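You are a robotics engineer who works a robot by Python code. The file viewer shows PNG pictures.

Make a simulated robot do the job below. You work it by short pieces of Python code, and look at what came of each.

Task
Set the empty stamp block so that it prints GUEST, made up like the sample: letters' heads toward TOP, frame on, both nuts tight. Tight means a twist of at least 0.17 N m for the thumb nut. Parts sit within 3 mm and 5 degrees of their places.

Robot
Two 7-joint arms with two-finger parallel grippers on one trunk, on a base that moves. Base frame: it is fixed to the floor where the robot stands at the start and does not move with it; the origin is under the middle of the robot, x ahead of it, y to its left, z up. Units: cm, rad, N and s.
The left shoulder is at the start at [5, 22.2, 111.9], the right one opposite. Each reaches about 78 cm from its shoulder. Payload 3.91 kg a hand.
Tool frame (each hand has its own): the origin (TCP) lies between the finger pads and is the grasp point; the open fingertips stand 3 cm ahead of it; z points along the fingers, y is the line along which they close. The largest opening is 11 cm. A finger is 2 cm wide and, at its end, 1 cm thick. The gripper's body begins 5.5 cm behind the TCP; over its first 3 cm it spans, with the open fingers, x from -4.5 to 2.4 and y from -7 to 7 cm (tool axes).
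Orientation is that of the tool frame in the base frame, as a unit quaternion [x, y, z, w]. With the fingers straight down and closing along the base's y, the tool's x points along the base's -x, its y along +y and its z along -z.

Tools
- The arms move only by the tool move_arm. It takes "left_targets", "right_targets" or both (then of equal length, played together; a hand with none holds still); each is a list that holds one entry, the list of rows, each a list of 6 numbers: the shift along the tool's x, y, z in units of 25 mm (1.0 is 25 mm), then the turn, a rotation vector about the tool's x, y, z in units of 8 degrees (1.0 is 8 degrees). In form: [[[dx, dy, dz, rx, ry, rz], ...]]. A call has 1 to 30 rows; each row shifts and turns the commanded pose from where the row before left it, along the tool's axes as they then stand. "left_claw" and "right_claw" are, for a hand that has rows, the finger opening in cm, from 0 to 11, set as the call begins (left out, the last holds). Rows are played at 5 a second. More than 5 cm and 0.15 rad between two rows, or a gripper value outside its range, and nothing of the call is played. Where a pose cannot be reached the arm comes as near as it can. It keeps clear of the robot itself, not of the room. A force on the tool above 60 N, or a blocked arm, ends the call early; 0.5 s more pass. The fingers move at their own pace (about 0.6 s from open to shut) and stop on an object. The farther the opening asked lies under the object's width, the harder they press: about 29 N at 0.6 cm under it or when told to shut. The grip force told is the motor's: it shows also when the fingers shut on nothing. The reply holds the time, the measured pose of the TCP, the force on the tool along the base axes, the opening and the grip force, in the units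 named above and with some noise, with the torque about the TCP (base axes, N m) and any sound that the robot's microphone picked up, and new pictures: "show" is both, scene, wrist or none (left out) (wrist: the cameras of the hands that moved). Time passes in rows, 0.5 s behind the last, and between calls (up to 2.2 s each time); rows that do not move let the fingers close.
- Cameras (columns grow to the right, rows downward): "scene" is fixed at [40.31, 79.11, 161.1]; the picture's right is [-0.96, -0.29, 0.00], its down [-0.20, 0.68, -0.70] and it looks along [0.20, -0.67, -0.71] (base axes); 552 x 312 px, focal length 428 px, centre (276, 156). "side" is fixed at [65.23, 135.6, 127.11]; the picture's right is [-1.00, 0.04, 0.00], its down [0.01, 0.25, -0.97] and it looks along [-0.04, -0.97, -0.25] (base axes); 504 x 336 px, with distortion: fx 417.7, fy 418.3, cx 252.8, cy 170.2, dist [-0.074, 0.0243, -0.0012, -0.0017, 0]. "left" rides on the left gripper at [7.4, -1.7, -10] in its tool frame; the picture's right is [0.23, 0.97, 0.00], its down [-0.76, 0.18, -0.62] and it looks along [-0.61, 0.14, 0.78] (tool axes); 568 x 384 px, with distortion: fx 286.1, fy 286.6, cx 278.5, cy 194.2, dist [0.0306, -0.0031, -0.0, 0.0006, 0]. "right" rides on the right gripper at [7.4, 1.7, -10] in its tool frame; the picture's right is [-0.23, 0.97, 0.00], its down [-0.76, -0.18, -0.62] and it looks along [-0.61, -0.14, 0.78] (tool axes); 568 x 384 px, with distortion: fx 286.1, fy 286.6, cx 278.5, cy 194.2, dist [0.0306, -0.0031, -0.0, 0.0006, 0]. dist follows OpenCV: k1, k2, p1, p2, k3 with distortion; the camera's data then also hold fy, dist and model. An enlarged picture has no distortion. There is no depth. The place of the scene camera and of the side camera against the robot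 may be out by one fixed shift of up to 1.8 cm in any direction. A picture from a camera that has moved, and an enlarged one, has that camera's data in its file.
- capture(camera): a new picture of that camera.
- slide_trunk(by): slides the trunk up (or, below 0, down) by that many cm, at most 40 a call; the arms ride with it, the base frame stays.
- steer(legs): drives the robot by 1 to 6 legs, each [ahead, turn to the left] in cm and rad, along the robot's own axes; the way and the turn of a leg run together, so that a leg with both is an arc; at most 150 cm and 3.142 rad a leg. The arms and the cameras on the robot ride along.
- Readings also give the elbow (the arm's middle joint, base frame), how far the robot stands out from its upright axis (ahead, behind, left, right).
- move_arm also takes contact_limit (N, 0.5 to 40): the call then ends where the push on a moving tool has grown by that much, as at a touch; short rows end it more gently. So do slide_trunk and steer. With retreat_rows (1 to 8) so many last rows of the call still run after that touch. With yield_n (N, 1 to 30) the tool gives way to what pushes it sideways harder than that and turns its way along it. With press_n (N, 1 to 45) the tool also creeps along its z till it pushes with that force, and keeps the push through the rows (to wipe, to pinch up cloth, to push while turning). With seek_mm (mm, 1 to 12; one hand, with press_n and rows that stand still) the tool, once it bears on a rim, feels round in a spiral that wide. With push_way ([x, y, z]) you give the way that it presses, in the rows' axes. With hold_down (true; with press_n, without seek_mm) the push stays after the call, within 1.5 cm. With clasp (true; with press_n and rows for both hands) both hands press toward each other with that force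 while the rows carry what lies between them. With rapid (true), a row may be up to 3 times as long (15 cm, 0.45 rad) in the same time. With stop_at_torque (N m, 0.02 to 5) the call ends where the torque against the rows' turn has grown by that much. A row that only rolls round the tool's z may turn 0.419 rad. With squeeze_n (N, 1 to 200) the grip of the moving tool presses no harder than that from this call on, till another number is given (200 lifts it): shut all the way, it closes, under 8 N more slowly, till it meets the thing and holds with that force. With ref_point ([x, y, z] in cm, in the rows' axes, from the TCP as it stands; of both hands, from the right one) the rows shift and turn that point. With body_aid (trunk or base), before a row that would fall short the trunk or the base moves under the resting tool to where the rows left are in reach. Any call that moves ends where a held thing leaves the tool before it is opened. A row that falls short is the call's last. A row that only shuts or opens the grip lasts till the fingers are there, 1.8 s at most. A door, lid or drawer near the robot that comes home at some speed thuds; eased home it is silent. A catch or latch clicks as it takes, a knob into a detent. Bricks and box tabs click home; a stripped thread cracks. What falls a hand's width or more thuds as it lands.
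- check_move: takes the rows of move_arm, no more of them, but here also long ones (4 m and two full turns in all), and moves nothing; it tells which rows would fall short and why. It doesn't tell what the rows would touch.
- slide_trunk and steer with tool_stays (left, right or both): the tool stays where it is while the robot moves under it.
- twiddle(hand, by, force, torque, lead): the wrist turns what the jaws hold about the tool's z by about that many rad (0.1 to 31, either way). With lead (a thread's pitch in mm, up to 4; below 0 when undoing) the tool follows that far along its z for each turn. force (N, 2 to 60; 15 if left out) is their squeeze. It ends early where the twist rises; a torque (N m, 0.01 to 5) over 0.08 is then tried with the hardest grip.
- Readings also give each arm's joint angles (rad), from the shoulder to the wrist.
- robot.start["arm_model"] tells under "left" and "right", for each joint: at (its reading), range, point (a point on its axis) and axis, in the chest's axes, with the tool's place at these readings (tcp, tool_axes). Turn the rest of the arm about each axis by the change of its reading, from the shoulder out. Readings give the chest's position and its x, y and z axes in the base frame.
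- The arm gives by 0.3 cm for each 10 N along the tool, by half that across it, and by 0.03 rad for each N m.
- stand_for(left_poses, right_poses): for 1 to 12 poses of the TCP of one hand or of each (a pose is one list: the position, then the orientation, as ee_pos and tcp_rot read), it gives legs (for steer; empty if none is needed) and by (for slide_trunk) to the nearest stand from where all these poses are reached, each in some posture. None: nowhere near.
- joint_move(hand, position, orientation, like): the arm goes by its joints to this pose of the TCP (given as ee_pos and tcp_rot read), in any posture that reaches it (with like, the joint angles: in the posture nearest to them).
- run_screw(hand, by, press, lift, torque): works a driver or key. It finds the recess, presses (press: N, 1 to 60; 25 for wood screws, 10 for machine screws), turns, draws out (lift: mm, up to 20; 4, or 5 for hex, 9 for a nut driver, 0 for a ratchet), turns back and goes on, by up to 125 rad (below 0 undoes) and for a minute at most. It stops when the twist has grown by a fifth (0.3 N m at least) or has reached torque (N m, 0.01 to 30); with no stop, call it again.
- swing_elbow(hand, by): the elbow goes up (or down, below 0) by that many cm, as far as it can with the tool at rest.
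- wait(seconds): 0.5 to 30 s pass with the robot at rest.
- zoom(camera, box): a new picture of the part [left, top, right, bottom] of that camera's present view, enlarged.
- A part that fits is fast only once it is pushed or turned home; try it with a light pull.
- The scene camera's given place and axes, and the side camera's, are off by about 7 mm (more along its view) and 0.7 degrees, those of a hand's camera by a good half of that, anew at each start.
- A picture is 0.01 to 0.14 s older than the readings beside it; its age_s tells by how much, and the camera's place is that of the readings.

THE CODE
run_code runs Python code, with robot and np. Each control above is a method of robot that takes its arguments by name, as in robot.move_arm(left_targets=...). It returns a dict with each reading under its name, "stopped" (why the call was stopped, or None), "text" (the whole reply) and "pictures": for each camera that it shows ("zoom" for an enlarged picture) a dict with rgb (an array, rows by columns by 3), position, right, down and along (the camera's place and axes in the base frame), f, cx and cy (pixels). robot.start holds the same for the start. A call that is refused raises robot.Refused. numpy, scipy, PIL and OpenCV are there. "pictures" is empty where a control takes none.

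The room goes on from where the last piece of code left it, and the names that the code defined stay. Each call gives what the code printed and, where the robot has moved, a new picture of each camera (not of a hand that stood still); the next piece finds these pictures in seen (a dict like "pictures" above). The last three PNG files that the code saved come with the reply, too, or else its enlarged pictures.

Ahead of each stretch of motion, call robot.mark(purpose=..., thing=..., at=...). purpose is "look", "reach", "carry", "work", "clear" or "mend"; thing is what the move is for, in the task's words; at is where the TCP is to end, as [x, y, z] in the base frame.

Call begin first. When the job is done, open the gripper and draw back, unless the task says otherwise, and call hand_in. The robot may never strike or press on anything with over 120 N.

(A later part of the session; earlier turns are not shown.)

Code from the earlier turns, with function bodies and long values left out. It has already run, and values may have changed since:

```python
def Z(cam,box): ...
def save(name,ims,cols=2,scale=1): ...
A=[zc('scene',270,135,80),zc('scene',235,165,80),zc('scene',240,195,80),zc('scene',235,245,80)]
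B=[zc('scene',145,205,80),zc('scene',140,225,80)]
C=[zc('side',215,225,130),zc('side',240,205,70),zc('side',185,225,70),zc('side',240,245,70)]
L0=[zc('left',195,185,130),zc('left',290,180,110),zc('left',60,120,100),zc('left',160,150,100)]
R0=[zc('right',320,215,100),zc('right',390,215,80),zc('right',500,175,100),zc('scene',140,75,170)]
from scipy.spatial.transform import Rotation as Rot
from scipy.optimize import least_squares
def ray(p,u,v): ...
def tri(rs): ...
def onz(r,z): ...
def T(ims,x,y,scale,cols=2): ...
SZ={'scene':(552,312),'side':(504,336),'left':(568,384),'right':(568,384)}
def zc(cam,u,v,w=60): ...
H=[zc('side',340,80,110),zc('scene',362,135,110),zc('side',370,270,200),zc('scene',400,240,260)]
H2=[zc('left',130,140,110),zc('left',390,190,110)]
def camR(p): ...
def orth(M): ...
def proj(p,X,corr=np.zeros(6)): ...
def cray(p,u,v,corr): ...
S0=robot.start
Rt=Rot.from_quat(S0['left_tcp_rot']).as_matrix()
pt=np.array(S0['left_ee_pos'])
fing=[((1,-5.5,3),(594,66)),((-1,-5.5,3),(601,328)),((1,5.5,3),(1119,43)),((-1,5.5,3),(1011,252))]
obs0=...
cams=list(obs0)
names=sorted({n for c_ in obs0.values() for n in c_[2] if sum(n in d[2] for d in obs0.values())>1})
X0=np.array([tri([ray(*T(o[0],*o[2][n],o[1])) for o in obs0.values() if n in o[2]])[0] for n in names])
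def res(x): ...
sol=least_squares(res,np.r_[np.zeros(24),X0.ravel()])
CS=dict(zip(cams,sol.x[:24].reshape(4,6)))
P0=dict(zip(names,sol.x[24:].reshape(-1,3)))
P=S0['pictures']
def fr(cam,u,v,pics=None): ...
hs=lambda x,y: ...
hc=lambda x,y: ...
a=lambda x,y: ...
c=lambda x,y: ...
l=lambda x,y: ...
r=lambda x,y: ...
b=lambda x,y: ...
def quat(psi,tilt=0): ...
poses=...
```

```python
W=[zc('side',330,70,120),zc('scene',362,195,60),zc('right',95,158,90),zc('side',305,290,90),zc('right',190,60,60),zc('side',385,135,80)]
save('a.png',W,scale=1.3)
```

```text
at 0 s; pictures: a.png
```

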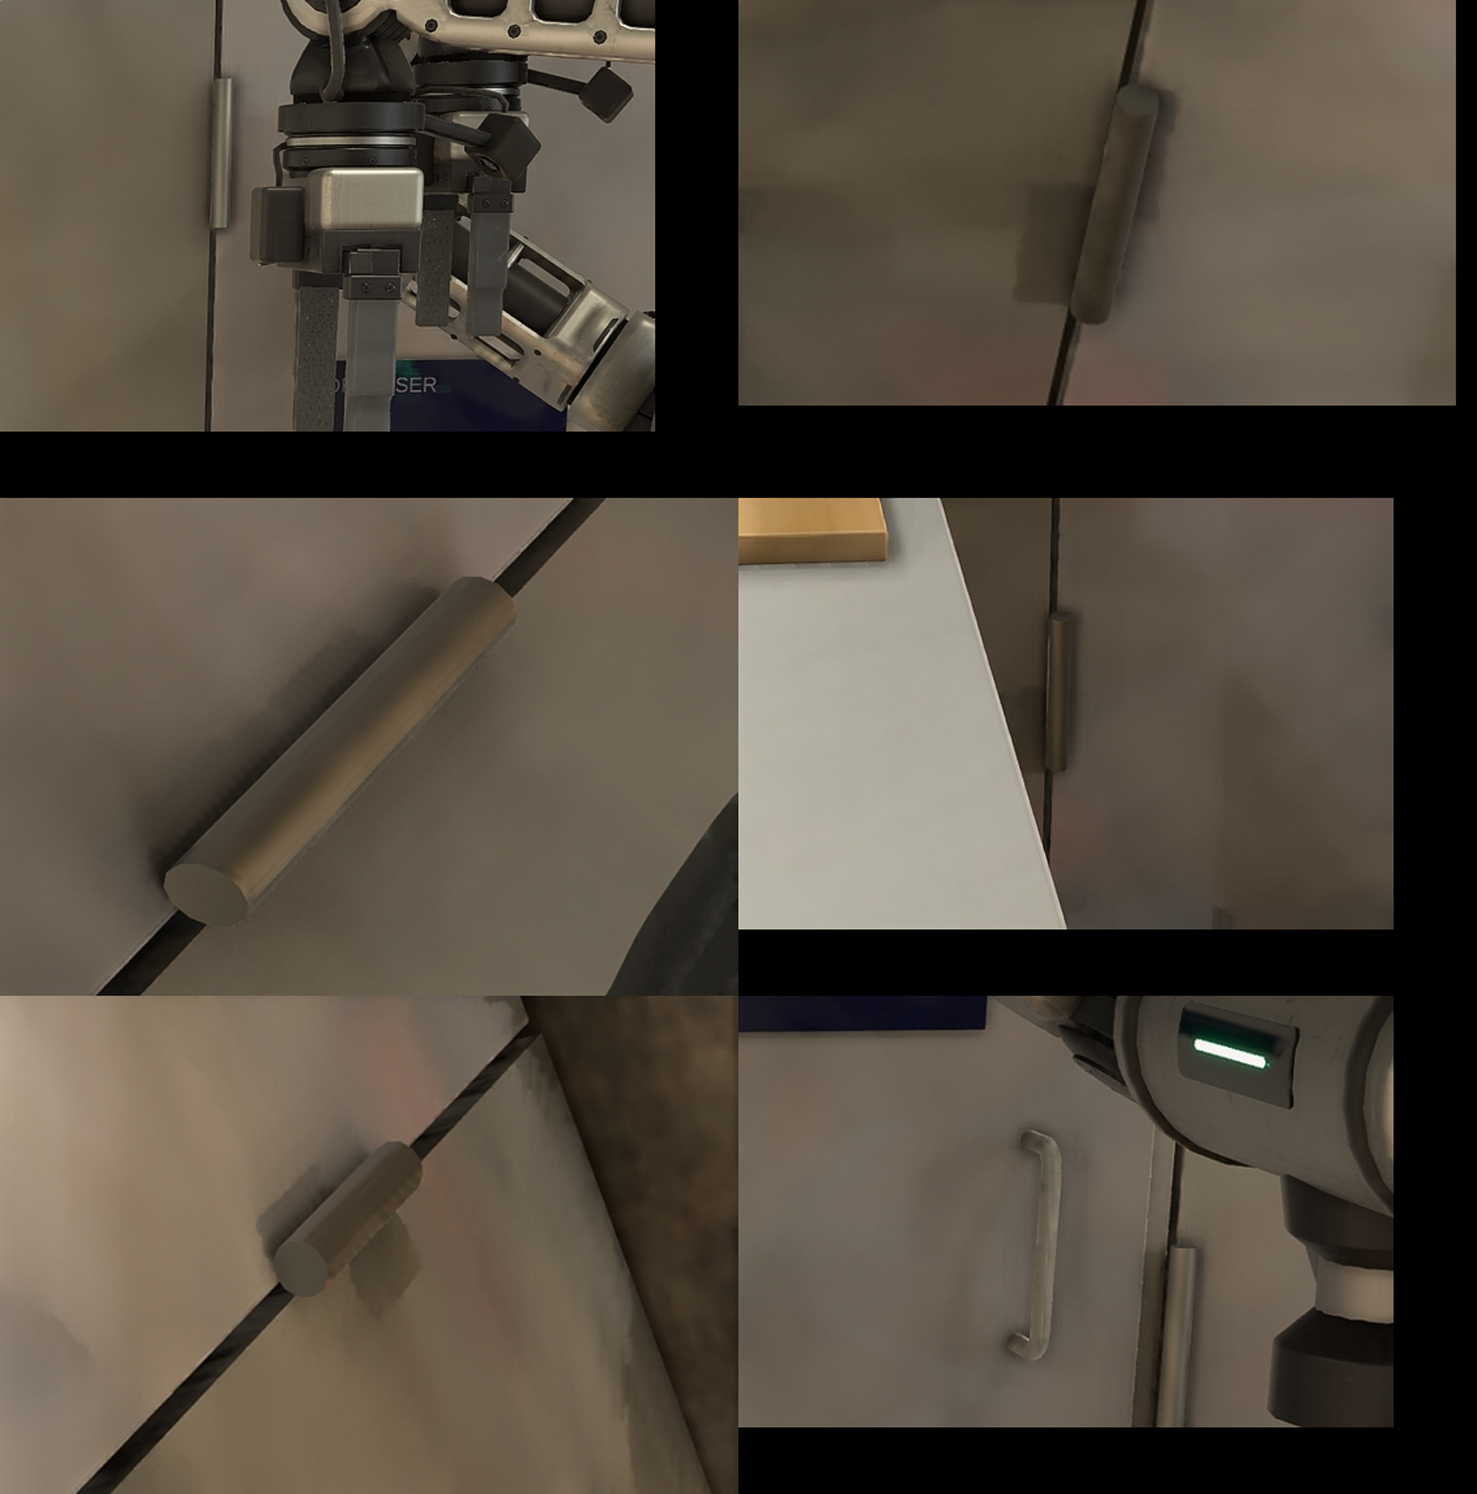

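```python
w=lambda cam,x,y:cray(*T(W,x,y,1.3),CS[cam])
print('low hinge top',tri([w('scene',1137,98),w('side',1059,617),w('right',300,1268)]))
o,d=w('side',225,80);print(o+d*(-38.8-o[1])/d[1]);o,d=w('side',221,228);print(o+d*(-38.8-o[1])/d[1])
AM=S0['arm_model']['left']
def fk(q,AM=AM):
    R=np.eye(3);t=np.zeros(3);pts=[]
    for i in range(7):
        p=np.array(AM['point'][i]);ax=np.array(AM['axis'][i]);ax/=np.linalg.norm(ax)
        pts.append(R@p+t)
        Ri=Rot.from_rotvec(ax*(q[i]-AM['at'][i])).as_matrix()
        t=t+R@(p-Ri@p);R=R@Ri
    return R@np.array(AM['tcp'])+t,R@orth(np.array(AM['tool_axes']).T),pts
rng=np.array(AM['range'])
def ik(pos,Rm,q0):
    def f(q):
        p,R,_=fk(q);return np.r_[p-pos,30*Rot.from_matrix(R@Rm.T).as_rotvec(),0.05*(q-q0)]
    s=least_squares(f,np.clip(q0,rng[:,0]+.02,rng[:,1]-.02),bounds=(rng[:,0]+.01,rng[:,1]-.01))
    return s.x,np.linalg.norm(s.fun[:6])
for bx in (24,28):
    print(bx);q=np.array(AM['at'])
    for p in poses:
        q,e=ik(np.array(p[:3])-[bx,1.6,111.9],Rot.from_quat(quat(p[3])).as_matrix(),q)
        print(p,q,round(e,2),fk(q)[2][3]+[bx,1.6,111.9])
```

```text
low hinge top (array([ 37.665, -38.614,  32.423]), [0.07, 0.09, 0.04])
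[ 37.132 -38.8   136.387]
[ 37.169 -38.8   125.318]
24
[76.3, 5.7, 85, 124] [-1.142  2.556  0.902  1.806  1.833 -0.898  1.635] 13.53 [ 52.854  38.97  121.446]
[62.6, 32.6, 85, 56] [-1.056  2.095  0.643  1.974  1.633 -1.045  0.199] 0.0 [ 43.652  48.986 118.354]
[60, 13.2, 85, 87] [-1.142  2.556  0.83   2.127  1.639 -0.935  1.334] 2.71 [ 52.853  39.048 121.325]
[73.3, 22.7, 85, 100] [-1.142  2.556  0.686  1.631  1.96  -0.921  0.933] 2.22 [ 52.83   39.222 121.096]
[73.9, 13.6, 85, 121] [-1.142  2.556  0.819  1.761  1.86  -0.923  1.503] 7.42 [ 52.852  39.06  121.307]
[65.3, 18, 94, 181] [-0.936  2.556  0.802  1.924  1.982 -1.076  2.616] 0.0 [ 50.424  39.079 125.964]
[70.35, 36, 83.85, 183.4] [-1.142  2.29   0.601  1.581  1.905 -0.957  2.114] 0.0 [ 48.298  45.456 118.91 ]
[69.5, 0, 84, 150] [-1.142  2.556  0.943  1.99   1.747 -0.87   2.302] 15.27 [ 52.851  38.929 121.516]
[60.5, 29, 84.2, 205] [-1.071  2.166  0.629  2.081  1.573 -0.992  2.98 ] 0.0 [ 45.265  47.811 118.939]
[65.4, 10.85, 94, 120] [-1.142  2.556  1.114  1.928  1.84  -1.219  1.742] 2.57 [ 52.818  38.782 121.825]
[65.1, 25, 94, 180] [-1.034  2.256  0.935  1.952  1.813 -1.268  2.493] 0.0 [ 46.859  45.849 121.142]
[76.3, 5.7, 99, 124] [-1.142  2.556  1.219  1.691  1.901 -1.258  1.614] 10.08 [ 52.779  38.714 122.019]
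28
[76.3, 5.7, 85, 124] [-1.142  2.556  0.908  1.883  1.798 -0.908  1.72 ] 11.8 [ 56.854  38.964 121.456]
[62.6, 32.6, 85, 56] [-0.972  1.99   0.565  2.131  1.537 -1.07   0.275] 0.0 [ 44.765  50.57  117.876]
[60, 13.2, 85, 87] [-1.142  2.556  0.829  2.25   1.555 -0.939  1.483] 2.13 [ 56.853  39.049 121.322]
[73.3, 22.7, 85, 100] [-1.142  2.556  0.68   1.73   1.896 -0.914  1.043] 0.05 [ 56.829  39.229 121.087]
[73.9, 13.6, 85, 121] [-1.142  2.556  0.822  1.852  1.81  -0.928  1.605] 5.58 [ 56.852  39.057 121.31 ]
[65.3, 18, 94, 181] [-0.825  2.556  0.717  2.091  1.986 -0.991  2.7  ] 0.0 [ 52.776  39.183 128.103]
[70.35, 36, 83.85, 183.4] [-1.022  2.226  0.478  1.764  1.832 -0.905  2.205] 0.0 [ 50.011  46.863 120.226]
[69.5, 0, 84, 150] [-1.142  2.556  0.95   2.071  1.709 -0.878  2.392] 14.15 [ 56.851  38.923 121.528]
[60.5, 29, 84.2, 205] [-0.764  2.556  0.101  2.221  1.776 -0.493  2.992] 0.43 [ 51.678  40.11  128.497]
[65.4, 10.85, 94, 120] [-1.142  2.556  1.138  2.045  1.813 -1.23   1.867] 1.41 [ 56.81   38.765 121.869]
[65.1, 25, 94, 180] [-1.028  2.154  0.969  2.12   1.753 -1.309  2.59 ] 0.0 [ 48.801  47.75  120.107]
[76.3, 5.7, 99, 124] [-1.142  2.556  1.244  1.771  1.895 -1.286  1.698] 8.23 [ 56.768  38.7   122.066]
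at 0 s; pictures: none, as the robot has not moved
```

```python
AM=S0['arm_model']['right']
_fk=fk
def fk(q): return _fk(q,AM)
posesB=[[75.9,5.3,85,-56],[62.6,32.6,85,-124],[59.3,13.2,85,-93],[72.5,22.5,85,-78],[73.2,13.2,85,-59],[65.3,18,94,1],[70.35,36,83.85,3.4],[70.35,36,98,3.4],[69.5,0,84,-60],[60.5,29,84.2,-145],[65.4,10.85,94,-60],[65.1,25,94,-60],[76.3,5.7,99,-56]]
for s_,th in ((19,.8),(18,.9),(21,.9)):
    bp=np.array([s_*np.sin(th)/th,s_*(1-np.cos(th))/th,111.9]);Rb=Rot.from_euler('z',th).as_matrix()
    print(s_,th,bp,'left hand',bp+Rb@[41.77,26.25,6.76]);q=np.array(AM['at']);q[6]=.5
    for p in posesB:
        q,e=ik(Rb.T@(np.array(p[:3])-bp),Rb.T@Rot.from_quat(quat(p[3])).as_matrix(),q)
        print(p,q,round(e,2),Rb@fk(q)[2][3]+bp)
```

```text
19 0.8 [ 17.037   7.203 111.9  ] left hand [ 27.308  55.456 118.66 ]
[75.9, 5.3, 85, -56] [ 1.483  1.376 -1.729  1.711 -1.623  1.332  0.549] 0.0 [ 62.456 -19.294 110.916]
[62.6, 32.6, 85, -124] [ 1.465  0.559 -1.673  1.465 -1.645  1.404  2.311] 0.0 [ 64.768   4.24  108.916]
[59.3, 13.2, 85, -93] [ 1.461  1.198 -1.75   2.203 -1.772  1.369  1.881] 0.0 [ 64.58  -14.501 110.159]
[72.5, 22.5, 85, -78] [ 1.468  0.878 -1.679  1.487 -1.621  1.379  1.208] 0.0 [ 66.2    -5.112 109.586]
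[73.2, 13.2, 85, -59] [ 1.468  1.171 -1.698  1.702 -1.641  1.356  0.8  ] 0.0 [ 64.849 -13.713 110.272]
[65.3, 18, 94, 1] [ 1.634  1.075 -1.611  1.927 -1.537  1.575  0.064] 0.0 [ 65.632 -10.869 112.825]
[70.35, 36, 83.85, 3.4] [ 1.438  0.398 -1.651  0.967 -1.598  1.393 -0.254] 0.0 [ 62.889   8.588 108.002]
[70.35, 36, 98, 3.4] [ 1.672  0.42  -1.582  1.01  -1.508  1.646 -0.239] 0.0 [ 63.262   8.105 114.72 ]
[69.5, 0, 84, -60] [ 1.475  1.621 -1.793  2.021 -1.708  1.284  0.696] 0.0 [ 58.147 -25.172 111.42 ]
[60.5, 29, 84.2, -145] [ 1.435  0.667 -1.671  1.669 -1.697  1.399  2.778] 0.0 [ 65.522   1.05  108.374]
[65.4, 10.85, 94, -60] [ 1.588  1.326 -1.55   2.09  -1.549  1.601  1.04 ] 0.0 [ 63.199 -17.919 112.097]
[65.1, 25, 94, -60] [ 1.586  0.838 -1.556  1.719 -1.557  1.595  1.158] 0.0 [ 66.279  -3.834 112.266]
[76.3, 5.7, 99, -56] [ 1.674  1.371 -1.491  1.702 -1.527  1.747  0.542] 0.0 [ 62.536 -19.152 112.867]
18 0.9 [ 15.667   7.568 111.9  ] left hand [ 21.069  56.605 118.66 ]
[75.9, 5.3, 85, -56] [ 1.506  1.537 -1.764  1.722 -1.613  1.316  0.497] 0.0 [ 61.257 -18.477 111.328]
[62.6, 32.6, 85, -124] [ 1.485  0.736 -1.705  1.557 -1.633  1.378  2.325] 0.0 [ 65.154   4.405 109.626]
[59.3, 13.2, 85, -93] [ 1.465  1.387 -1.769  2.247 -1.779  1.349  1.838] 0.0 [ 63.358 -14.574 110.732]
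[72.5, 22.5, 85, -78] [ 1.477  1.051 -1.699  1.547 -1.613  1.36   1.194] 0.0 [ 65.846  -4.919 110.102]
[73.2, 13.2, 85, -59] [ 1.473  1.34  -1.715  1.736 -1.634  1.338  0.764] 0.0 [ 63.906 -13.282 110.763]
[65.3, 18, 94, 1] [ 1.641  1.257 -1.615  1.978 -1.542  1.583  0.033] 0.0 [ 64.757 -10.863 112.594]
[70.35, 36, 83.85, 3.4] [ 1.437  0.591 -1.652  1.092 -1.599  1.382 -0.223] 0.0 [ 63.776   8.42  108.304]
[70.35, 36, 98, 3.4] [ 1.677  0.612 -1.585  1.131 -1.512  1.651 -0.21 ] 0.0 [ 64.067   7.923 114.589]
[69.5, 0, 84, -60] [ 1.5    1.788 -1.826  2.019 -1.702  1.272  0.625] 0.0 [ 56.441 -24.224 111.722]
[60.5, 29, 84.2, -145] [ 1.456  0.842 -1.705  1.751 -1.687  1.369  2.785] 0.0 [ 65.675   1.244 109.203]
[65.4, 10.85, 94, -60] [ 1.606  1.511 -1.568  2.123 -1.549  1.602  0.988] 0.0 [ 61.708 -17.764 112.043]
[65.1, 25, 94, -60] [ 1.599  1.018 -1.571  1.788 -1.552  1.591  1.147] 0.0 [ 65.97   -3.847 112.384]
[76.3, 5.7, 99, -56] [ 1.686  1.533 -1.49   1.714 -1.538  1.763  0.492] 0.0 [ 61.339 -18.352 112.421]
21 0.9 [ 18.278   8.829 111.9  ] left hand [ 23.68   57.866 118.66 ]
[75.9, 5.3, 85, -56] [ 1.518  1.617 -1.784  1.849 -1.643  1.314  0.548] 0.0 [ 62.503 -19.164 111.449]
[62.6, 32.6, 85, -124] [ 1.479  0.766 -1.704  1.684 -1.66   1.383  2.425] 0.0 [ 67.95    4.784 109.549]
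[59.3, 13.2, 85, -93] [ 1.447  1.418 -1.777  2.353 -1.82   1.353  1.917] 0.0 [ 65.565 -14.17  110.695]
[72.5, 22.5, 85, -78] [ 1.476  1.109 -1.705  1.689 -1.64   1.358  1.282] 0.0 [ 68.263  -5.371 110.208]
[73.2, 13.2, 85, -59] [ 1.469  1.406 -1.723  1.867 -1.662  1.335  0.832] 0.0 [ 65.743 -13.819 110.909]
[65.3, 18, 94, 1] [ 1.64   1.3   -1.61   2.098 -1.541  1.586  0.11 ] 0.0 [ 66.978 -10.818 112.513]
[70.35, 36, 83.85, 3.4] [ 1.438  0.656 -1.659  1.271 -1.622  1.379 -0.106] 0.0 [ 67.044   7.87  108.452]
[70.35, 36, 98, 3.4] [ 1.678  0.676 -1.576  1.306 -1.506  1.652 -0.097] 0.0 [ 67.277   7.4   114.52 ]
[69.5, 0, 84, -60] [ 1.498  1.871 -1.844  2.126 -1.738  1.269  0.654] 0.0 [ 57.182 -24.556 111.869]
[60.5, 29, 84.2, -145] [ 1.44   0.864 -1.697  1.866 -1.72   1.381  2.881] 0.0 [ 68.336   1.817 108.937]
[65.4, 10.85, 94, -60] [ 1.59   1.568 -1.548  2.238 -1.545  1.604  1.047] 0.0 [ 63.4  -17.93 111.99]
[65.1, 25, 94, -60] [ 1.587  1.054 -1.554  1.912 -1.553  1.597  1.235] 0.0 [ 68.51   -3.654 112.206]
[76.3, 5.7, 99, -56] [ 1.671  1.613 -1.465  1.843 -1.519  1.77   0.543] 0.0 [ 62.601 -19.039 112.188]
at 0 s; pictures: none, as the robot has not moved
```

```python
robot.mark(purpose='reach',thing='letter G',at=[37.6,24.7,122.4])
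r_=robot.steer(legs=[[18,0.87]])
print(r_['text'])
```

```text
t: 2.7
left_ee_pos: [23.65, 56.04, 118.77]
left_tcp_rot: [-0.415, 0.91, -0.001, 0.0]
left_ft_force: [0.0, -0.4, 0.1]
left_moment: [0.0, 0.01, -0.01]
left_width: 11.01
left_gripper_force: 0.1
left_joint angles: [-0.436, 2.473, 0.75, 1.527, 2.361, -1.676, 0.536]
left_elbow: [-3.06, 45.97, 133.15]
right_ee_pos: [38.1, 24.34, 122.48]
right_tcp_rot: [-0.415, 0.91, 0.0, 0.0]
right_ft_force: [0.6, -0.6, 0.1]
right_moment: [0.05, 0.0, -0.02]
right_width: 10.99
right_gripper_force: 0.1
right_joint angles: [2.142, 0.36, -1.141, 1.749, -0.86, 2.011, -1.466]
right_elbow: [58.38, 8.73, 128.17]
trunk travel left (down, up): [-36.1, 12.1]
robot x, y, heading: [16.05, 7.38, 0.859]
stands out: [46.4, 29.3, 47.0, 37.5]
chest position: [16.1, 7.4, 111.81]
chest axes: [[0.6553, 0.7554, 0.0002], [-0.7554, 0.6553, 0.0003], [0.0001, -0.0003, 1.0]]
at 3 s; pictures: scene, right, left, side
```

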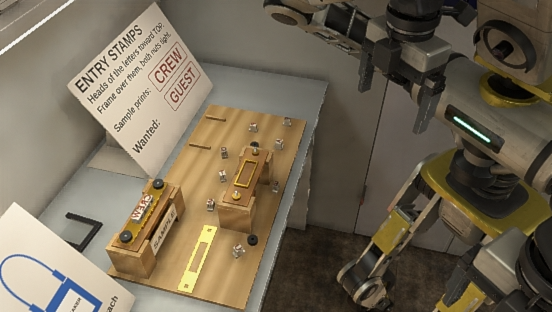

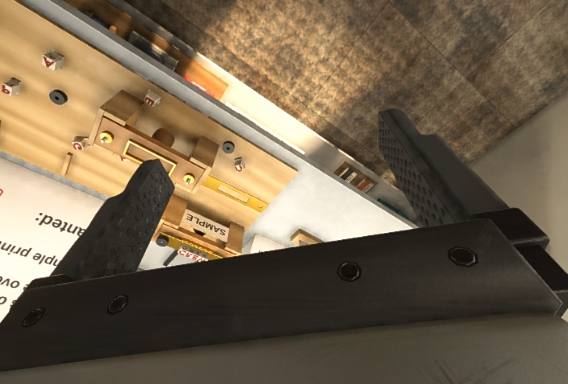

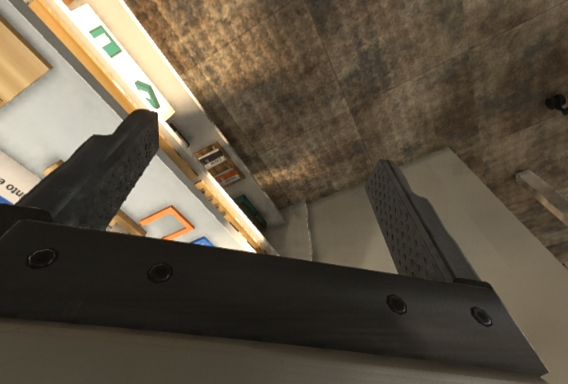

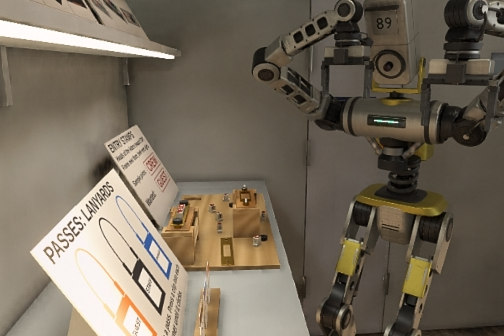

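```python
def tp(r): return np.array(r['right_ee_pos']),Rot.from_quat(r['right_tcp_rot']).as_matrix()
R1=[zc('right',150,155,140),zc('right',235,180,90),zc('right',60,100,120),zc('right',400,130,90)]
save('a.png',R1,scale=1.4)
r1=r_
for rr,p in ((S0,R0[0]),(r1,R1[0]),(r1,seen['right'])):
    pp,RR=tp(rr);print(RR.T@(p['position']-pp),(RR.T@camR(p)).ravel(),p['position'])
print(r1['right_ee_pos'],r1['right_tcp_rot'],r1['right_joint angles'])
cp=robot.capture(camera='right');print(cp.keys(),cp['text'],cp['pictures']['right']['position'])
```

```text
[  7.23   1.66 -10.05] [-0.227 -0.761 -0.607  0.974 -0.177 -0.141 -0.001 -0.624  0.782] [ 20.09  -3.89 132.5 ]
[  7.348   1.553 -10.1  ] [-0.226 -0.763 -0.606  0.974 -0.177 -0.14  -0.001 -0.622  0.783] [ 32.11  19.81 132.58]
[  7.348   1.553 -10.1  ] [-0.226 -0.763 -0.606  0.974 -0.177 -0.14  -0.001 -0.622  0.783] [ 32.11  19.81 132.58]
[38.1, 24.34, 122.48] [-0.415, 0.91, 0.0, 0.0] [2.142, 0.36, -1.141, 1.749, -0.86, 2.011, -1.466]
dict_keys(['stopped', 'text', 'taken', 'pictures']) taken [ 32.11  19.81 132.58]
at 3 s; pictures: a.png
```

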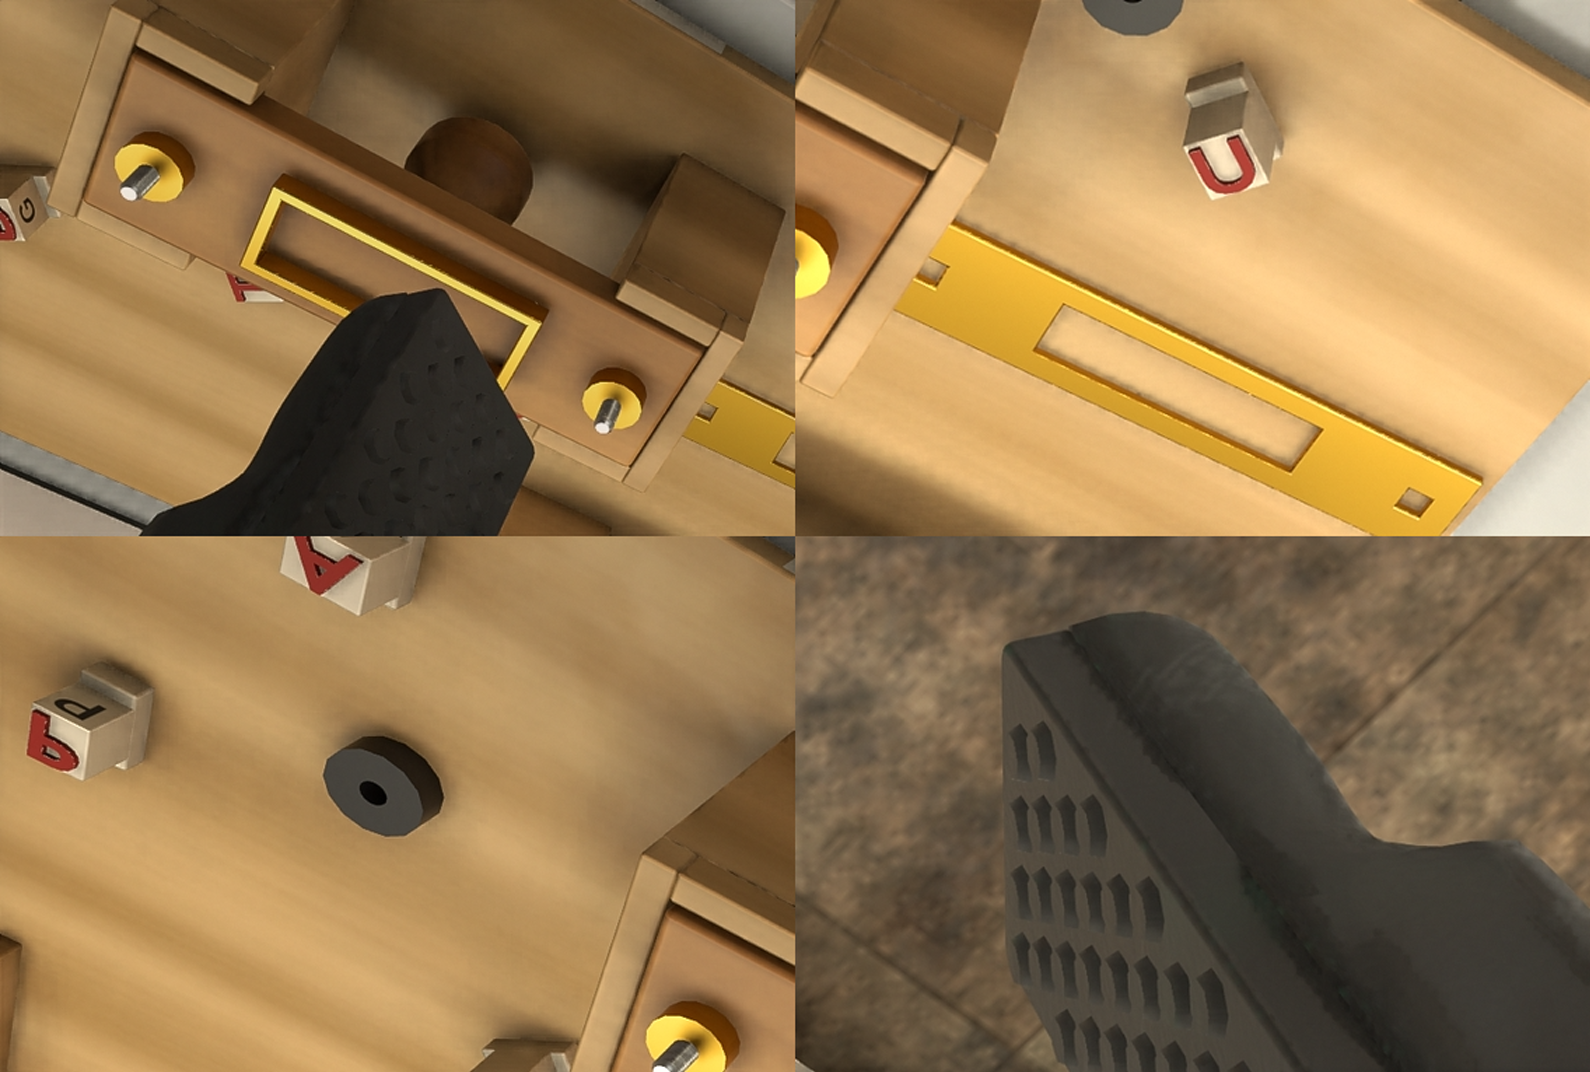

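```python
RCT=orth(np.array([[-0.2265,-0.7613,-0.6075],[0.974,-0.1774,-0.1407],[-0.0005,-0.6236,0.7818]]))
RCT=orth(np.array(AM['tool_axes']).T).T@orth(camR(R0[0]))
PCT=np.array([7.27,1.59,-10.08])
LOG=[]
def tcp_of(p):
    R=orth(camR(p))@RCT.T;return p['position']-R@PCT,R
def now():
    return tcp_of(robot.capture(camera='right')['pictures']['right'])
def RM(psi,tilt=0): return Rot.from_quat(quat(psi,tilt)).as_matrix()
def psi_of(R): return np.degrees(np.arctan2(R[1,1],R[0,1]))
def prof(n,a=.22):
    t=(np.arange(n)+.5)/n;v=np.minimum(1,np.minimum(t,1-t)/a);return np.cumsum(v)/v.sum()
def curve(pts,m=400):
    from scipy.interpolate import BSpline
    pts=np.array(pts,float);k=min(2,len(pts)-1)
    kn=np.r_[[0]*k,np.linspace(0,1,len(pts)-k+1),[1]*k]
    c_=BSpline(kn,pts,k)(np.linspace(0,1,m));s=np.r_[0,np.cumsum(np.linalg.norm(np.diff(c_,axis=0),axis=1))]
    return c_,s
def torows(p0,R0_,ps,Rs):
    rows=[]
    for p,R in zip(ps,Rs):
        rows.append([float(v) for v in np.r_[R0_.T@(p-p0)/2.5,np.degrees(Rot.from_matrix(R0_.T@R).as_rotvec())/8]]);p0,R0_=p,R
    return rows
def plan(pts,R1_=None,dpsi=None,step=3.0,n=None,rot=(0,1),start=None):
    p0,R0_=start or now()
    if R1_ is None:R1_=R0_
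    if dpsi is None:dpsi=(psi_of(R1_)-psi_of(R0_)+180)%360-180
    c_,s=curve([p0]+list(pts))
    if n is None:n=int(min(30,max(2,np.ceil(s[-1]/step/.78),np.ceil(abs(np.radians(dpsi))/.14/.78/(rot[1]-rot[0])))))
    f=prof(n)
    rest=Rot.from_matrix((Rot.from_euler('z',dpsi,degrees=True).as_matrix()@R0_).T@R1_).as_rotvec()
    ps=[np.array([np.interp(x*s[-1],s,c_[:,i]) for i in range(3)]) for x in f]
    g=np.clip((f-rot[0])/(rot[1]-rot[0]),0,1)
    Rs=[Rot.from_euler('z',dpsi*x,degrees=True).as_matrix()@R0_@Rot.from_rotvec(rest*x).as_matrix() for x in g]
    return torows(p0,R0_,ps,Rs),np.array(ps)
def report(r):
    p,R=now();LOG.append((r,p,R))
    print('t',r['t'],'stopped',r['stopped'],'| tcp',p,'psi %.2f'%psi_of(R),'z',R[:,2],'| read',r['right_ee_pos'],'F',r['right_ft_force'],'M',r['right_moment'],'w',r['right_width'],'gf',r['right_gripper_force'],'q',r['right_joint angles'])
    for k in r:
        if k not in S0 : print('  ',k,r[k])
def mv(rows,**kw):
    r=robot.move_arm(right_targets=[rows],**kw);report(r);return r
p,R=now();print(p,psi_of(R))
rows,ps=plan([[73.1,13.2,106],[73.1,13.2,89]],RM(-59),dpsi=-59-psi_of(R),n=30)
print(ps[::3],np.abs(rows).max(0))
print(robot.check_move(right_targets=[rows])['text'])
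```

```text
[ 38.05   24.254 122.483] 139.0925990798874
[[ 38.196  24.208 122.414]
 [ 40.388  23.517 121.363]
 [ 45.161  22.011 118.943]
 [ 50.776  20.241 115.805]
 [ 56.217  18.525 112.348]
 [ 61.395  16.892 108.475]
 [ 66.145  15.394 104.043]
 [ 70.128  14.137  98.856]
 [ 72.572  13.366  93.163]
 [ 73.086  13.204  89.674]] [0.762 0.552 0.8   0.002 0.002 1.057]
every row is in reach
at 3 s; pictures: scene, side
```

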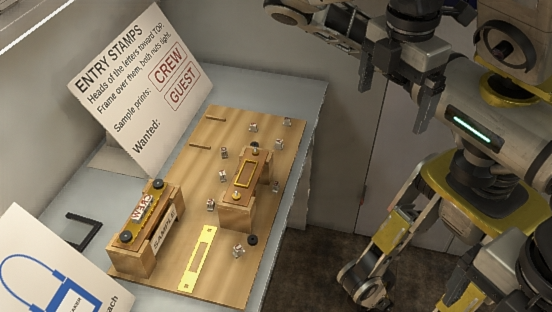

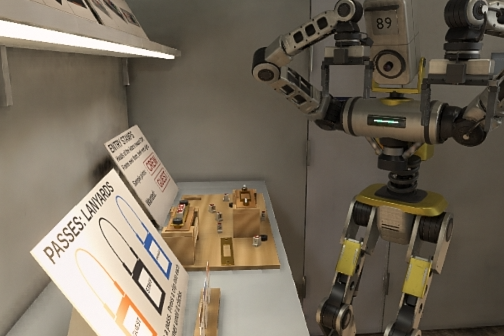

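```python
robot.mark(purpose='reach',thing='letter T',at=[73.1,13.2,89])
r2=mv(rows,right_claw=3.2)
```

```text
t 9.2 stopped None | tcp [73.366 13.312 89.017] psi -58.98 z [ 0.006 -0.002 -1.   ] | read [73.1, 13.44, 88.9] F [-0.1, 0.5, -0.4] M [0.02, -0.01, -0.02] w 3.24 gf 0.0 q [1.911, 1.239, -2.121, 1.742, -1.504, 1.33, 0.78]
   right joints allow a turn about the tool's z of [2.094, -3.665]
at 9 s; pictures: scene, right, side
```

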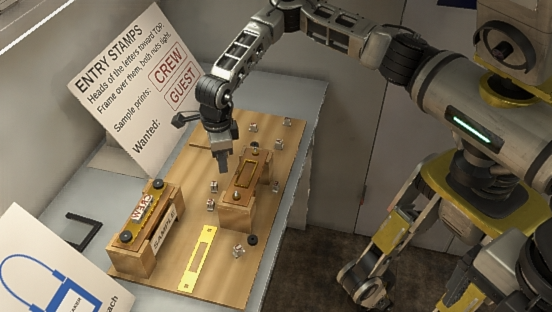

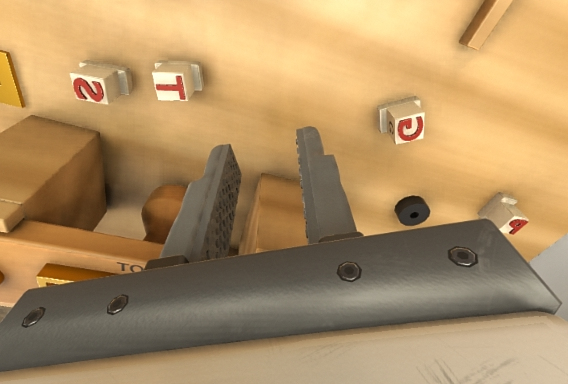

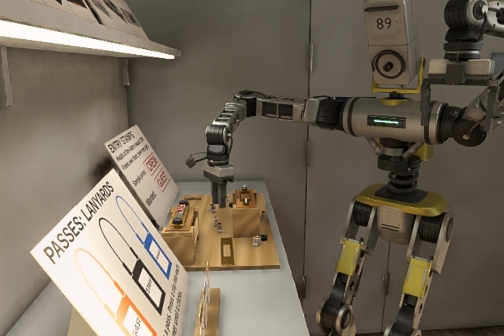

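```python
print(r2['text'])
R2=[zc('right',176,80,80),zc('right',100,82,80),zc('right',403,120,80),zc('right',265,160,150)]
save('a.png',R2,scale=1.4)
F2=[zc('scene',222,180,110),zc('side',222,205,70),zc('right',440,210,160),zc('right',70,200,150)]
save('b.png',F2,scale=1.4)
save('c.png',[r1['pictures']['scene'],seen['scene']],cols=1,scale=2)
```

```text
t: 9.2
left_ee_pos: [23.48, 56.04, 118.69]
left_tcp_rot: [-0.415, 0.91, -0.001, 0.0]
left_ft_force: [0.7, 1.0, -0.4]
left_moment: [0.04, -0.02, 0.01]
left_width: 11.01
left_gripper_force: 0.1
left_joint angles: [-0.435, 2.473, 0.75, 1.525, 2.363, -1.677, 0.534]
left_elbow: [-3.06, 45.97, 133.15]
right_ee_pos: [73.1, 13.44, 88.9]
right_tcp_rot: [0.964, 0.267, 0.002, 0.002]
right_ft_force: [-0.1, 0.5, -0.4]
right_moment: [0.02, -0.01, -0.02]
right_width: 3.24
right_gripper_force: 0.0
right_joint angles: [1.911, 1.239, -2.121, 1.742, -1.504, 1.33, 0.78]
right_elbow: [64.14, -13.43, 114.64]
right joints allow a turn about the tool's z of: [2.094, -3.665]
trunk travel left (down, up): [-36.1, 12.1]
robot x, y, heading: [16.07, 7.4, 0.859]
stands out: [51.1, 29.3, 47.0, 56.3]
chest position: [16.05, 7.35, 111.81]
chest axes: [[0.655, 0.7556, 0.0], [-0.7556, 0.655, 0.0], [0.0, 0.0, 1.0]]
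at 9 s; pictures: a.png, b.png, c.png
```

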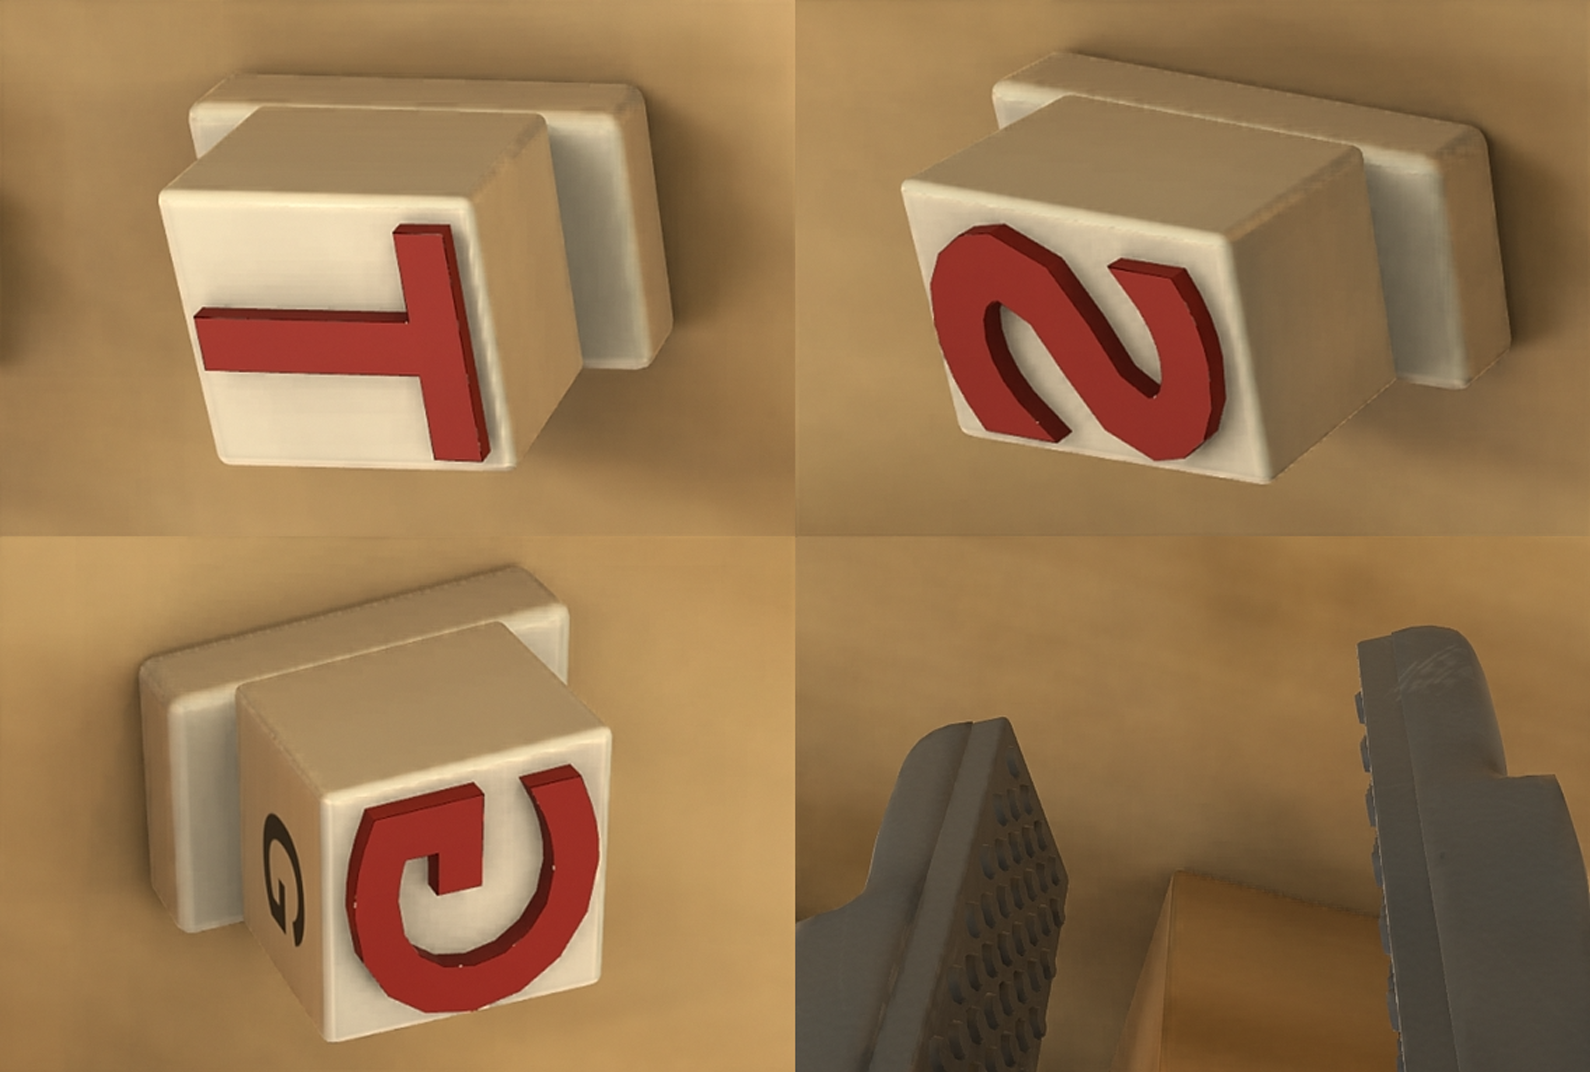

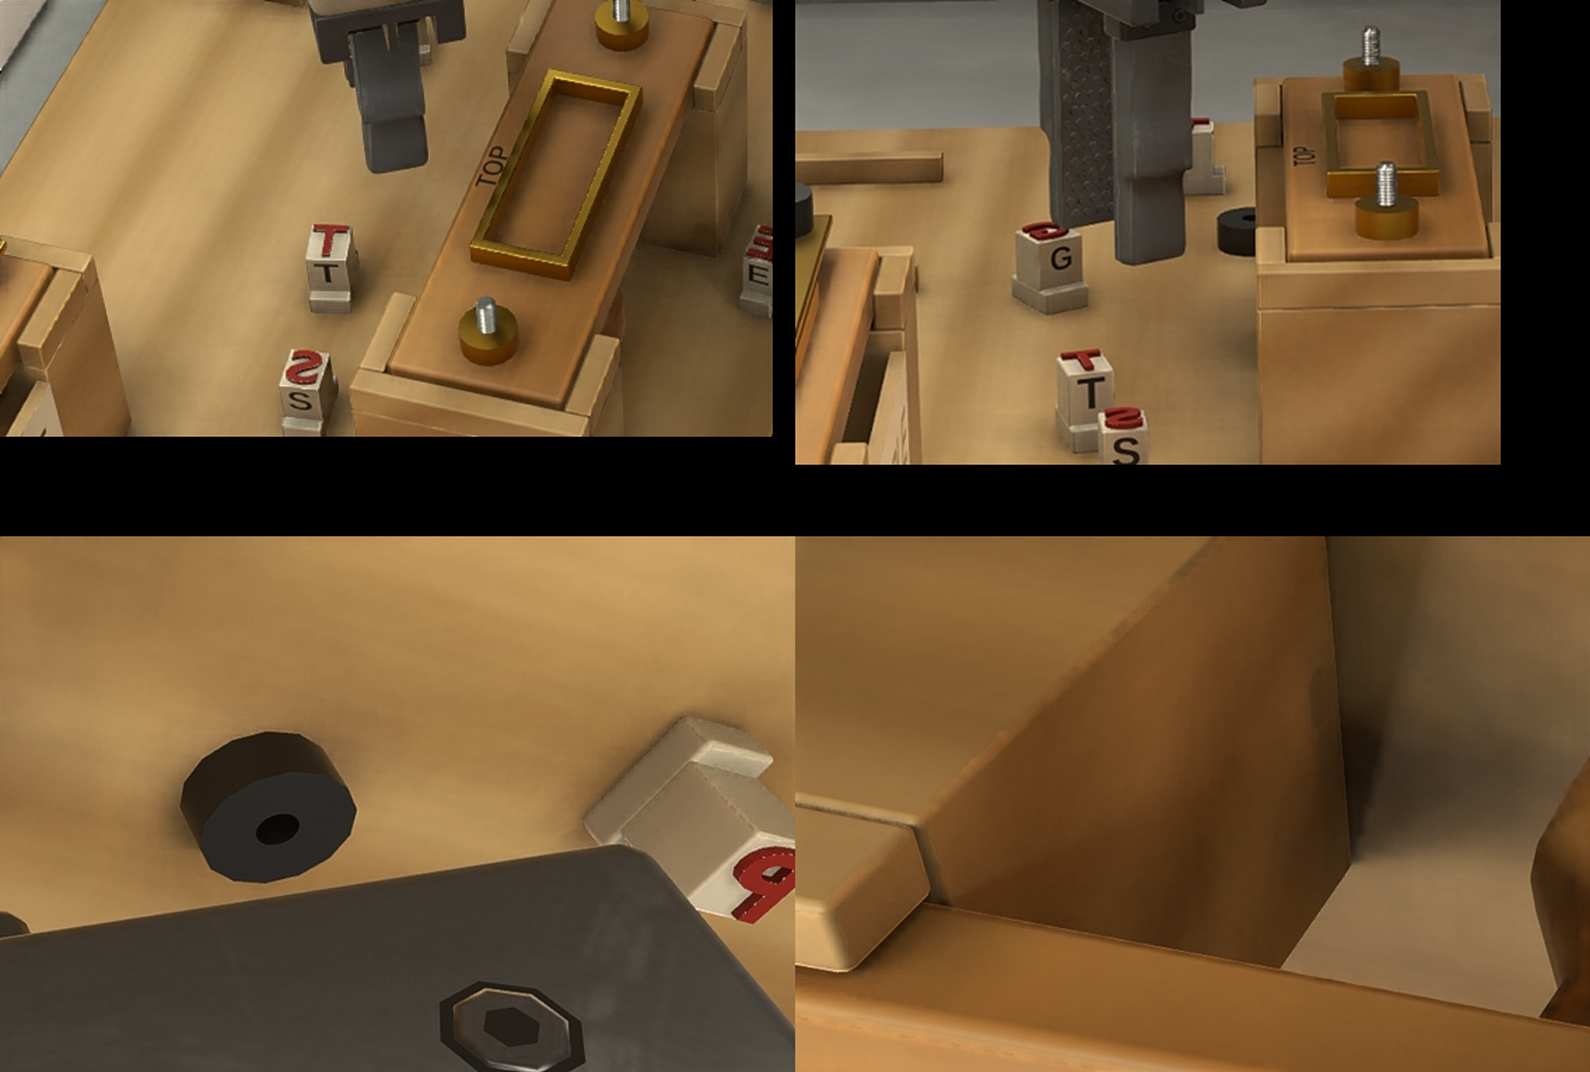

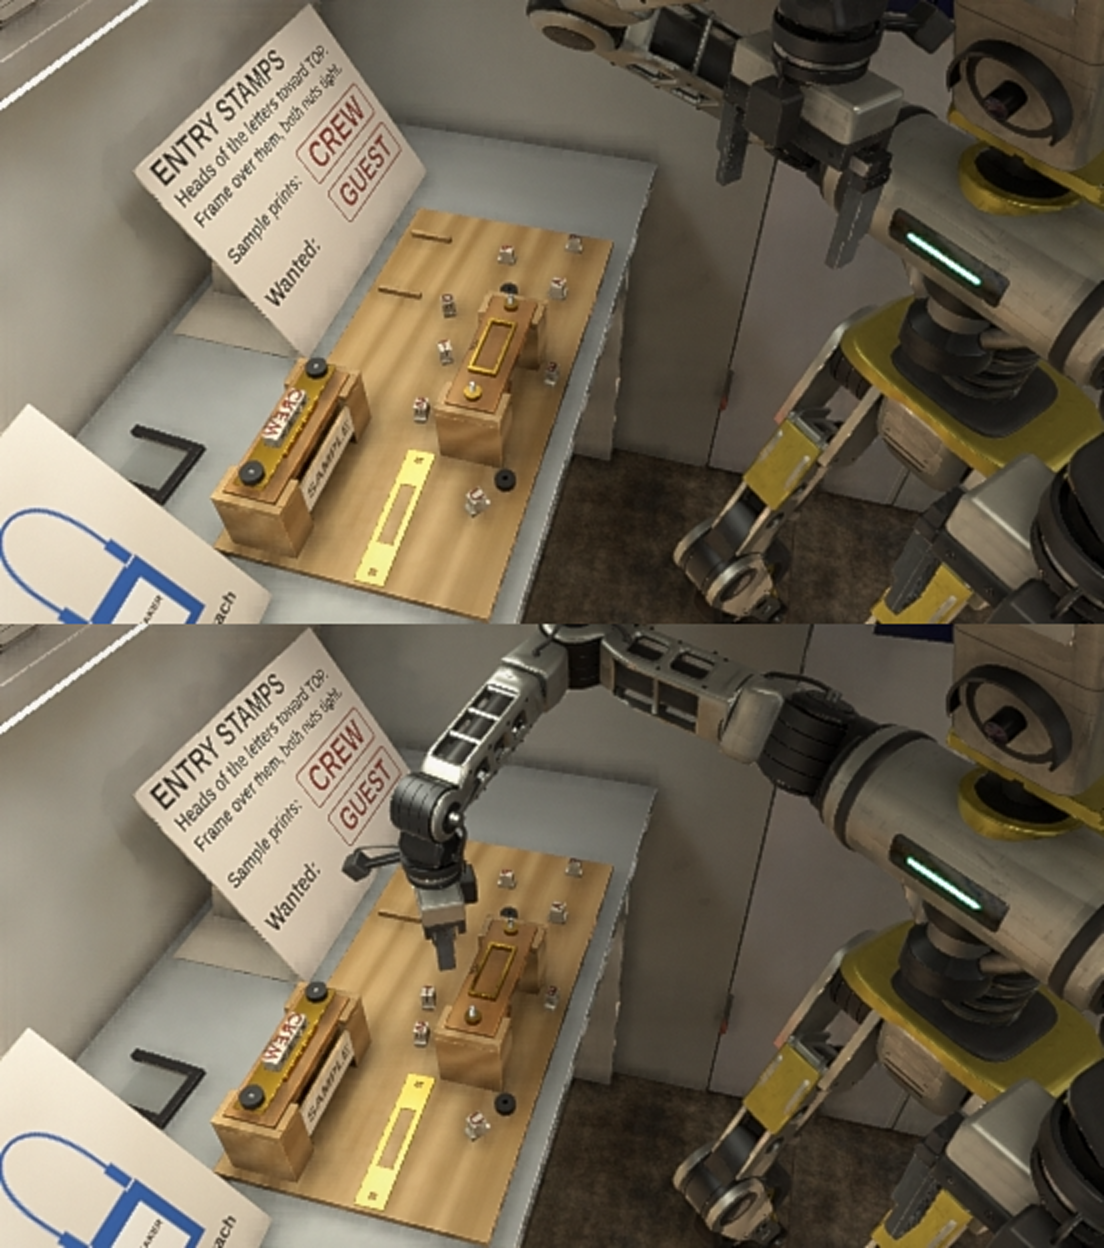

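```python
OBS=[];FING=[]
def add(cam,ims,sc,cols=2,**d):
    for n,uv in d.items():OBS.append((cam,n)+T(ims,*uv,sc,cols))
def addf(ims,sc,w,lst,cols=2):
    for (sx,sy),uv in lst:FING.append((sx,sy,w)+T(ims,*uv,sc,cols))
for cn,(ims,sc,d) in obs0.items():add(cn,ims,sc,**{(('o'+n) if n[0]=='T' else n):uv for n,uv in d.items()})
add('right',R1,1.4,sf=(128,192),sn=(603,427),p2=(274,187),p1=(240,267),p3=(543,322),nut1=(373,793),w2=(1064,304),w1=(1034,350),w3=(1323,430),w4=(1293,472),hn=(1414,503),f3=(1483,484),U1=(1183,147),U2=(1241,128),U3=(1269,182),U4=(1213,199))
add('right',R2,1.4,T4=(158,192),T3=(220,465),T1=(470,198),T2=(515,471),S4=(901,181),S3=(961,434),S1=(1228,238),S2=(1269,485),G4=(326,799),G3=(329,1043),G1=(611,729),G2=(600,982))
add('right',F2,1.4,nut1=(277,829));add('scene',F2,1.4,T1=(313,225),T2=(350,224),T3=(345,258),T4=(307,258));add('side',F2,1.4,T4=(1072,370),T3=(1114,368))
addf(R1,1.4,10.99,[((1,-1),(443,288)),((-1,-1),(536,452)),((1,1),(1002,645)),((-1,1),(1006,965))])
addf(R2,1.4,3.24,[((1,-1),(1008,715)),((-1,-1),(1068,877)),((1,1),(1357,642))])
def BA(show=True):
    global CS,P0
    names=sorted({o[1] for o in OBS if sum(q[1]==o[1] for q in OBS)>1});ob=[o for o in OBS if o[1] in names]
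    X0=np.array([tri([cray(o[2],o[3],o[4],CS[o[0]]) for o in ob if o[1]==n])[0] for n in names])
    ci=np.array([cams.index(o[0]) for o in ob]+[3]*len(FING)+[2]*4);ni=np.array([names.index(o[1]) for o in ob])
    pu=[o[2:] for o in ob]+[f[3:] for f in FING]+[T(H2,*uv,1.4) for _,uv in fing]
    Rc=np.array([orth(camR(o[0])) for o in pu]);oc=np.array([o[0]['position'] for o in pu]);ff=np.array([o[0]['f'] for o in pu])
    xy=np.array([[(o[1]-o[0]['cx'])/o[0]['f'],(o[2]-o[0]['cy'])/o[0]['f']] for o in pu])
    tf=[tcp_of(f[3]) for f in FING]
    XL=np.array([np.array([41.77,26.25,118.66])+Rt@np.array(X)*[1,1.01,1] for X,_ in fing])
    def res(x):
        cs=x[:24].reshape(4,6);g=x[24:27];X=x[27:].reshape(-1,3)
        Xf=np.array([t[0]+t[1]@[f[0]*(1+g[0]),f[1]*(f[2]/2+.05+g[1]),3+g[2]] for f,t in zip(FING,tf)])
        q=np.einsum('nij,ni->nj',Rc,np.r_[X[ni],Xf,XL]-oc)-cs[ci,:3]
        q=Rot.from_rotvec(cs[ci,3:]).apply(q,inverse=True)
        sg=np.sqrt((1/ff)**2+(.02/q[:,2])**2)
        e=(q[:,:2]/q[:,2:]-xy)/sg[:,None]
        return np.r_[e.ravel(),(cs/np.array([[1.3]*3+[.012]*3]*2+[[.3]*3+[.006]*3]*2)).ravel(),g/.03]
    s=least_squares(res,np.r_[np.array([CS[c_] for c_ in cams]).ravel(),0,0,0,X0.ravel()],loss='soft_l1',f_scale=1.5)
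    CS=dict(zip(cams,s.x[:24].reshape(4,6)));P0=dict(zip(names,s.x[27:].reshape(-1,3)))
    e=np.linalg.norm(s.fun[:2*len(pu)].reshape(-1,2),axis=1)
    print('rms',np.sqrt(np.mean(e**2)),'finger',s.x[24:27],e[len(ob):],[(o[0],o[1],round(v,1)) for o,v in zip(ob,e) if v>2.5]);print(CS)
    if show:
        for n in names:print(n,P0[n])
BA()
```

```text
rms 3.374485649430114 finger [-0.03  -0.008  0.004] [1.625 1.01  0.834 0.488 0.17  1.526 0.654 0.718 0.967 1.115 1.528] [('scene', 'S1', np.float64(3.7)), ('side', 'S4', np.float64(2.6)), ('side', 'S3', np.float64(3.1)), ('side', 'U3', np.float64(4.2)), ('right', 'A2', np.float64(3.4)), ('scene', 'T1', np.float64(20.2)), ('scene', 'T2', np.float64(19.3)), ('scene', 'T3', np.float64(18.4)), ('scene', 'T4', np.float64(18.8)), ('side', 'T4', np.float64(6.1)), ('side', 'T3', np.float64(3.0))]
{'scene': array([-0.284,  0.477, -0.121,  0.012,  0.005,  0.007]), 'side': array([-0.706,  0.534, -1.139,  0.01 , -0.011,  0.009]), 'left': array([0.395, 0.026, 0.002, 0.002, 0.   , 0.001]), 'right': array([ 0.616, -0.288,  0.2  , -0.002,  0.005, -0.005])}
A1 [63.888 -2.134 83.491]
A2 [62.343 -2.143 83.551]
A3 [62.223 -0.456 83.673]
A4 [63.854 -0.392 83.62 ]
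E1 [60.184 12.651 83.623]
E2 [58.938 12.789 83.805]
E3 [59.066 14.144 83.4  ]
E4 [60.271 14.091 83.388]
G1 [77.171  5.526 83.705]
G2 [75.773  4.506 83.482]
G3 [74.924  5.826 83.479]
G4 [76.297  6.76  83.599]
S1 [73.48  22.143 83.458]
S2 [72.186 21.953 83.529]
S3 [71.973 23.51  83.523]
S4 [73.297 23.691 83.504]
T1 [75.463 18.102 84.584]
T2 [74.207 17.726 84.602]
T3 [73.372 19.35  83.819]
T4 [74.746 19.706 83.926]
U1 [62.549 31.893 83.354]
U2 [61.326 32.66  83.389]
U3 [62.172 33.948 83.398]
U4 [63.403 33.182 83.333]
bc [ 58.48  -14.433  81.175]
f1 [72.343 28.086 81.378]
f2 [69.232 27.886 81.331]
f3 [68.315 44.218 81.226]
f4 [71.433 44.412 81.295]
hf [70.734 29.11  81.299]
hn [69.931 43.118 81.279]
nut1 [69.473  0.241 82.189]
nut2 [60.464 29.093 81.974]
oT3 [72.47  13.974 83.537]
oT4 [73.628 14.662 83.623]
p1 [66.852 14.105 90.726]
p2 [63.672 14.04  90.7  ]
p3 [63.472 22.074 90.672]
p4 [66.705 22.144 90.662]
sf [65.327 11.058 91.92 ]
sn [65.061 25.09  91.851]
w1 [71.401 32.454 81.305]
w2 [69.629 32.357 81.318]
w3 [69.238 39.802 81.267]
w4 [70.986 39.904 81.271]
at 9 s; pictures: none, as the robot has not moved
```

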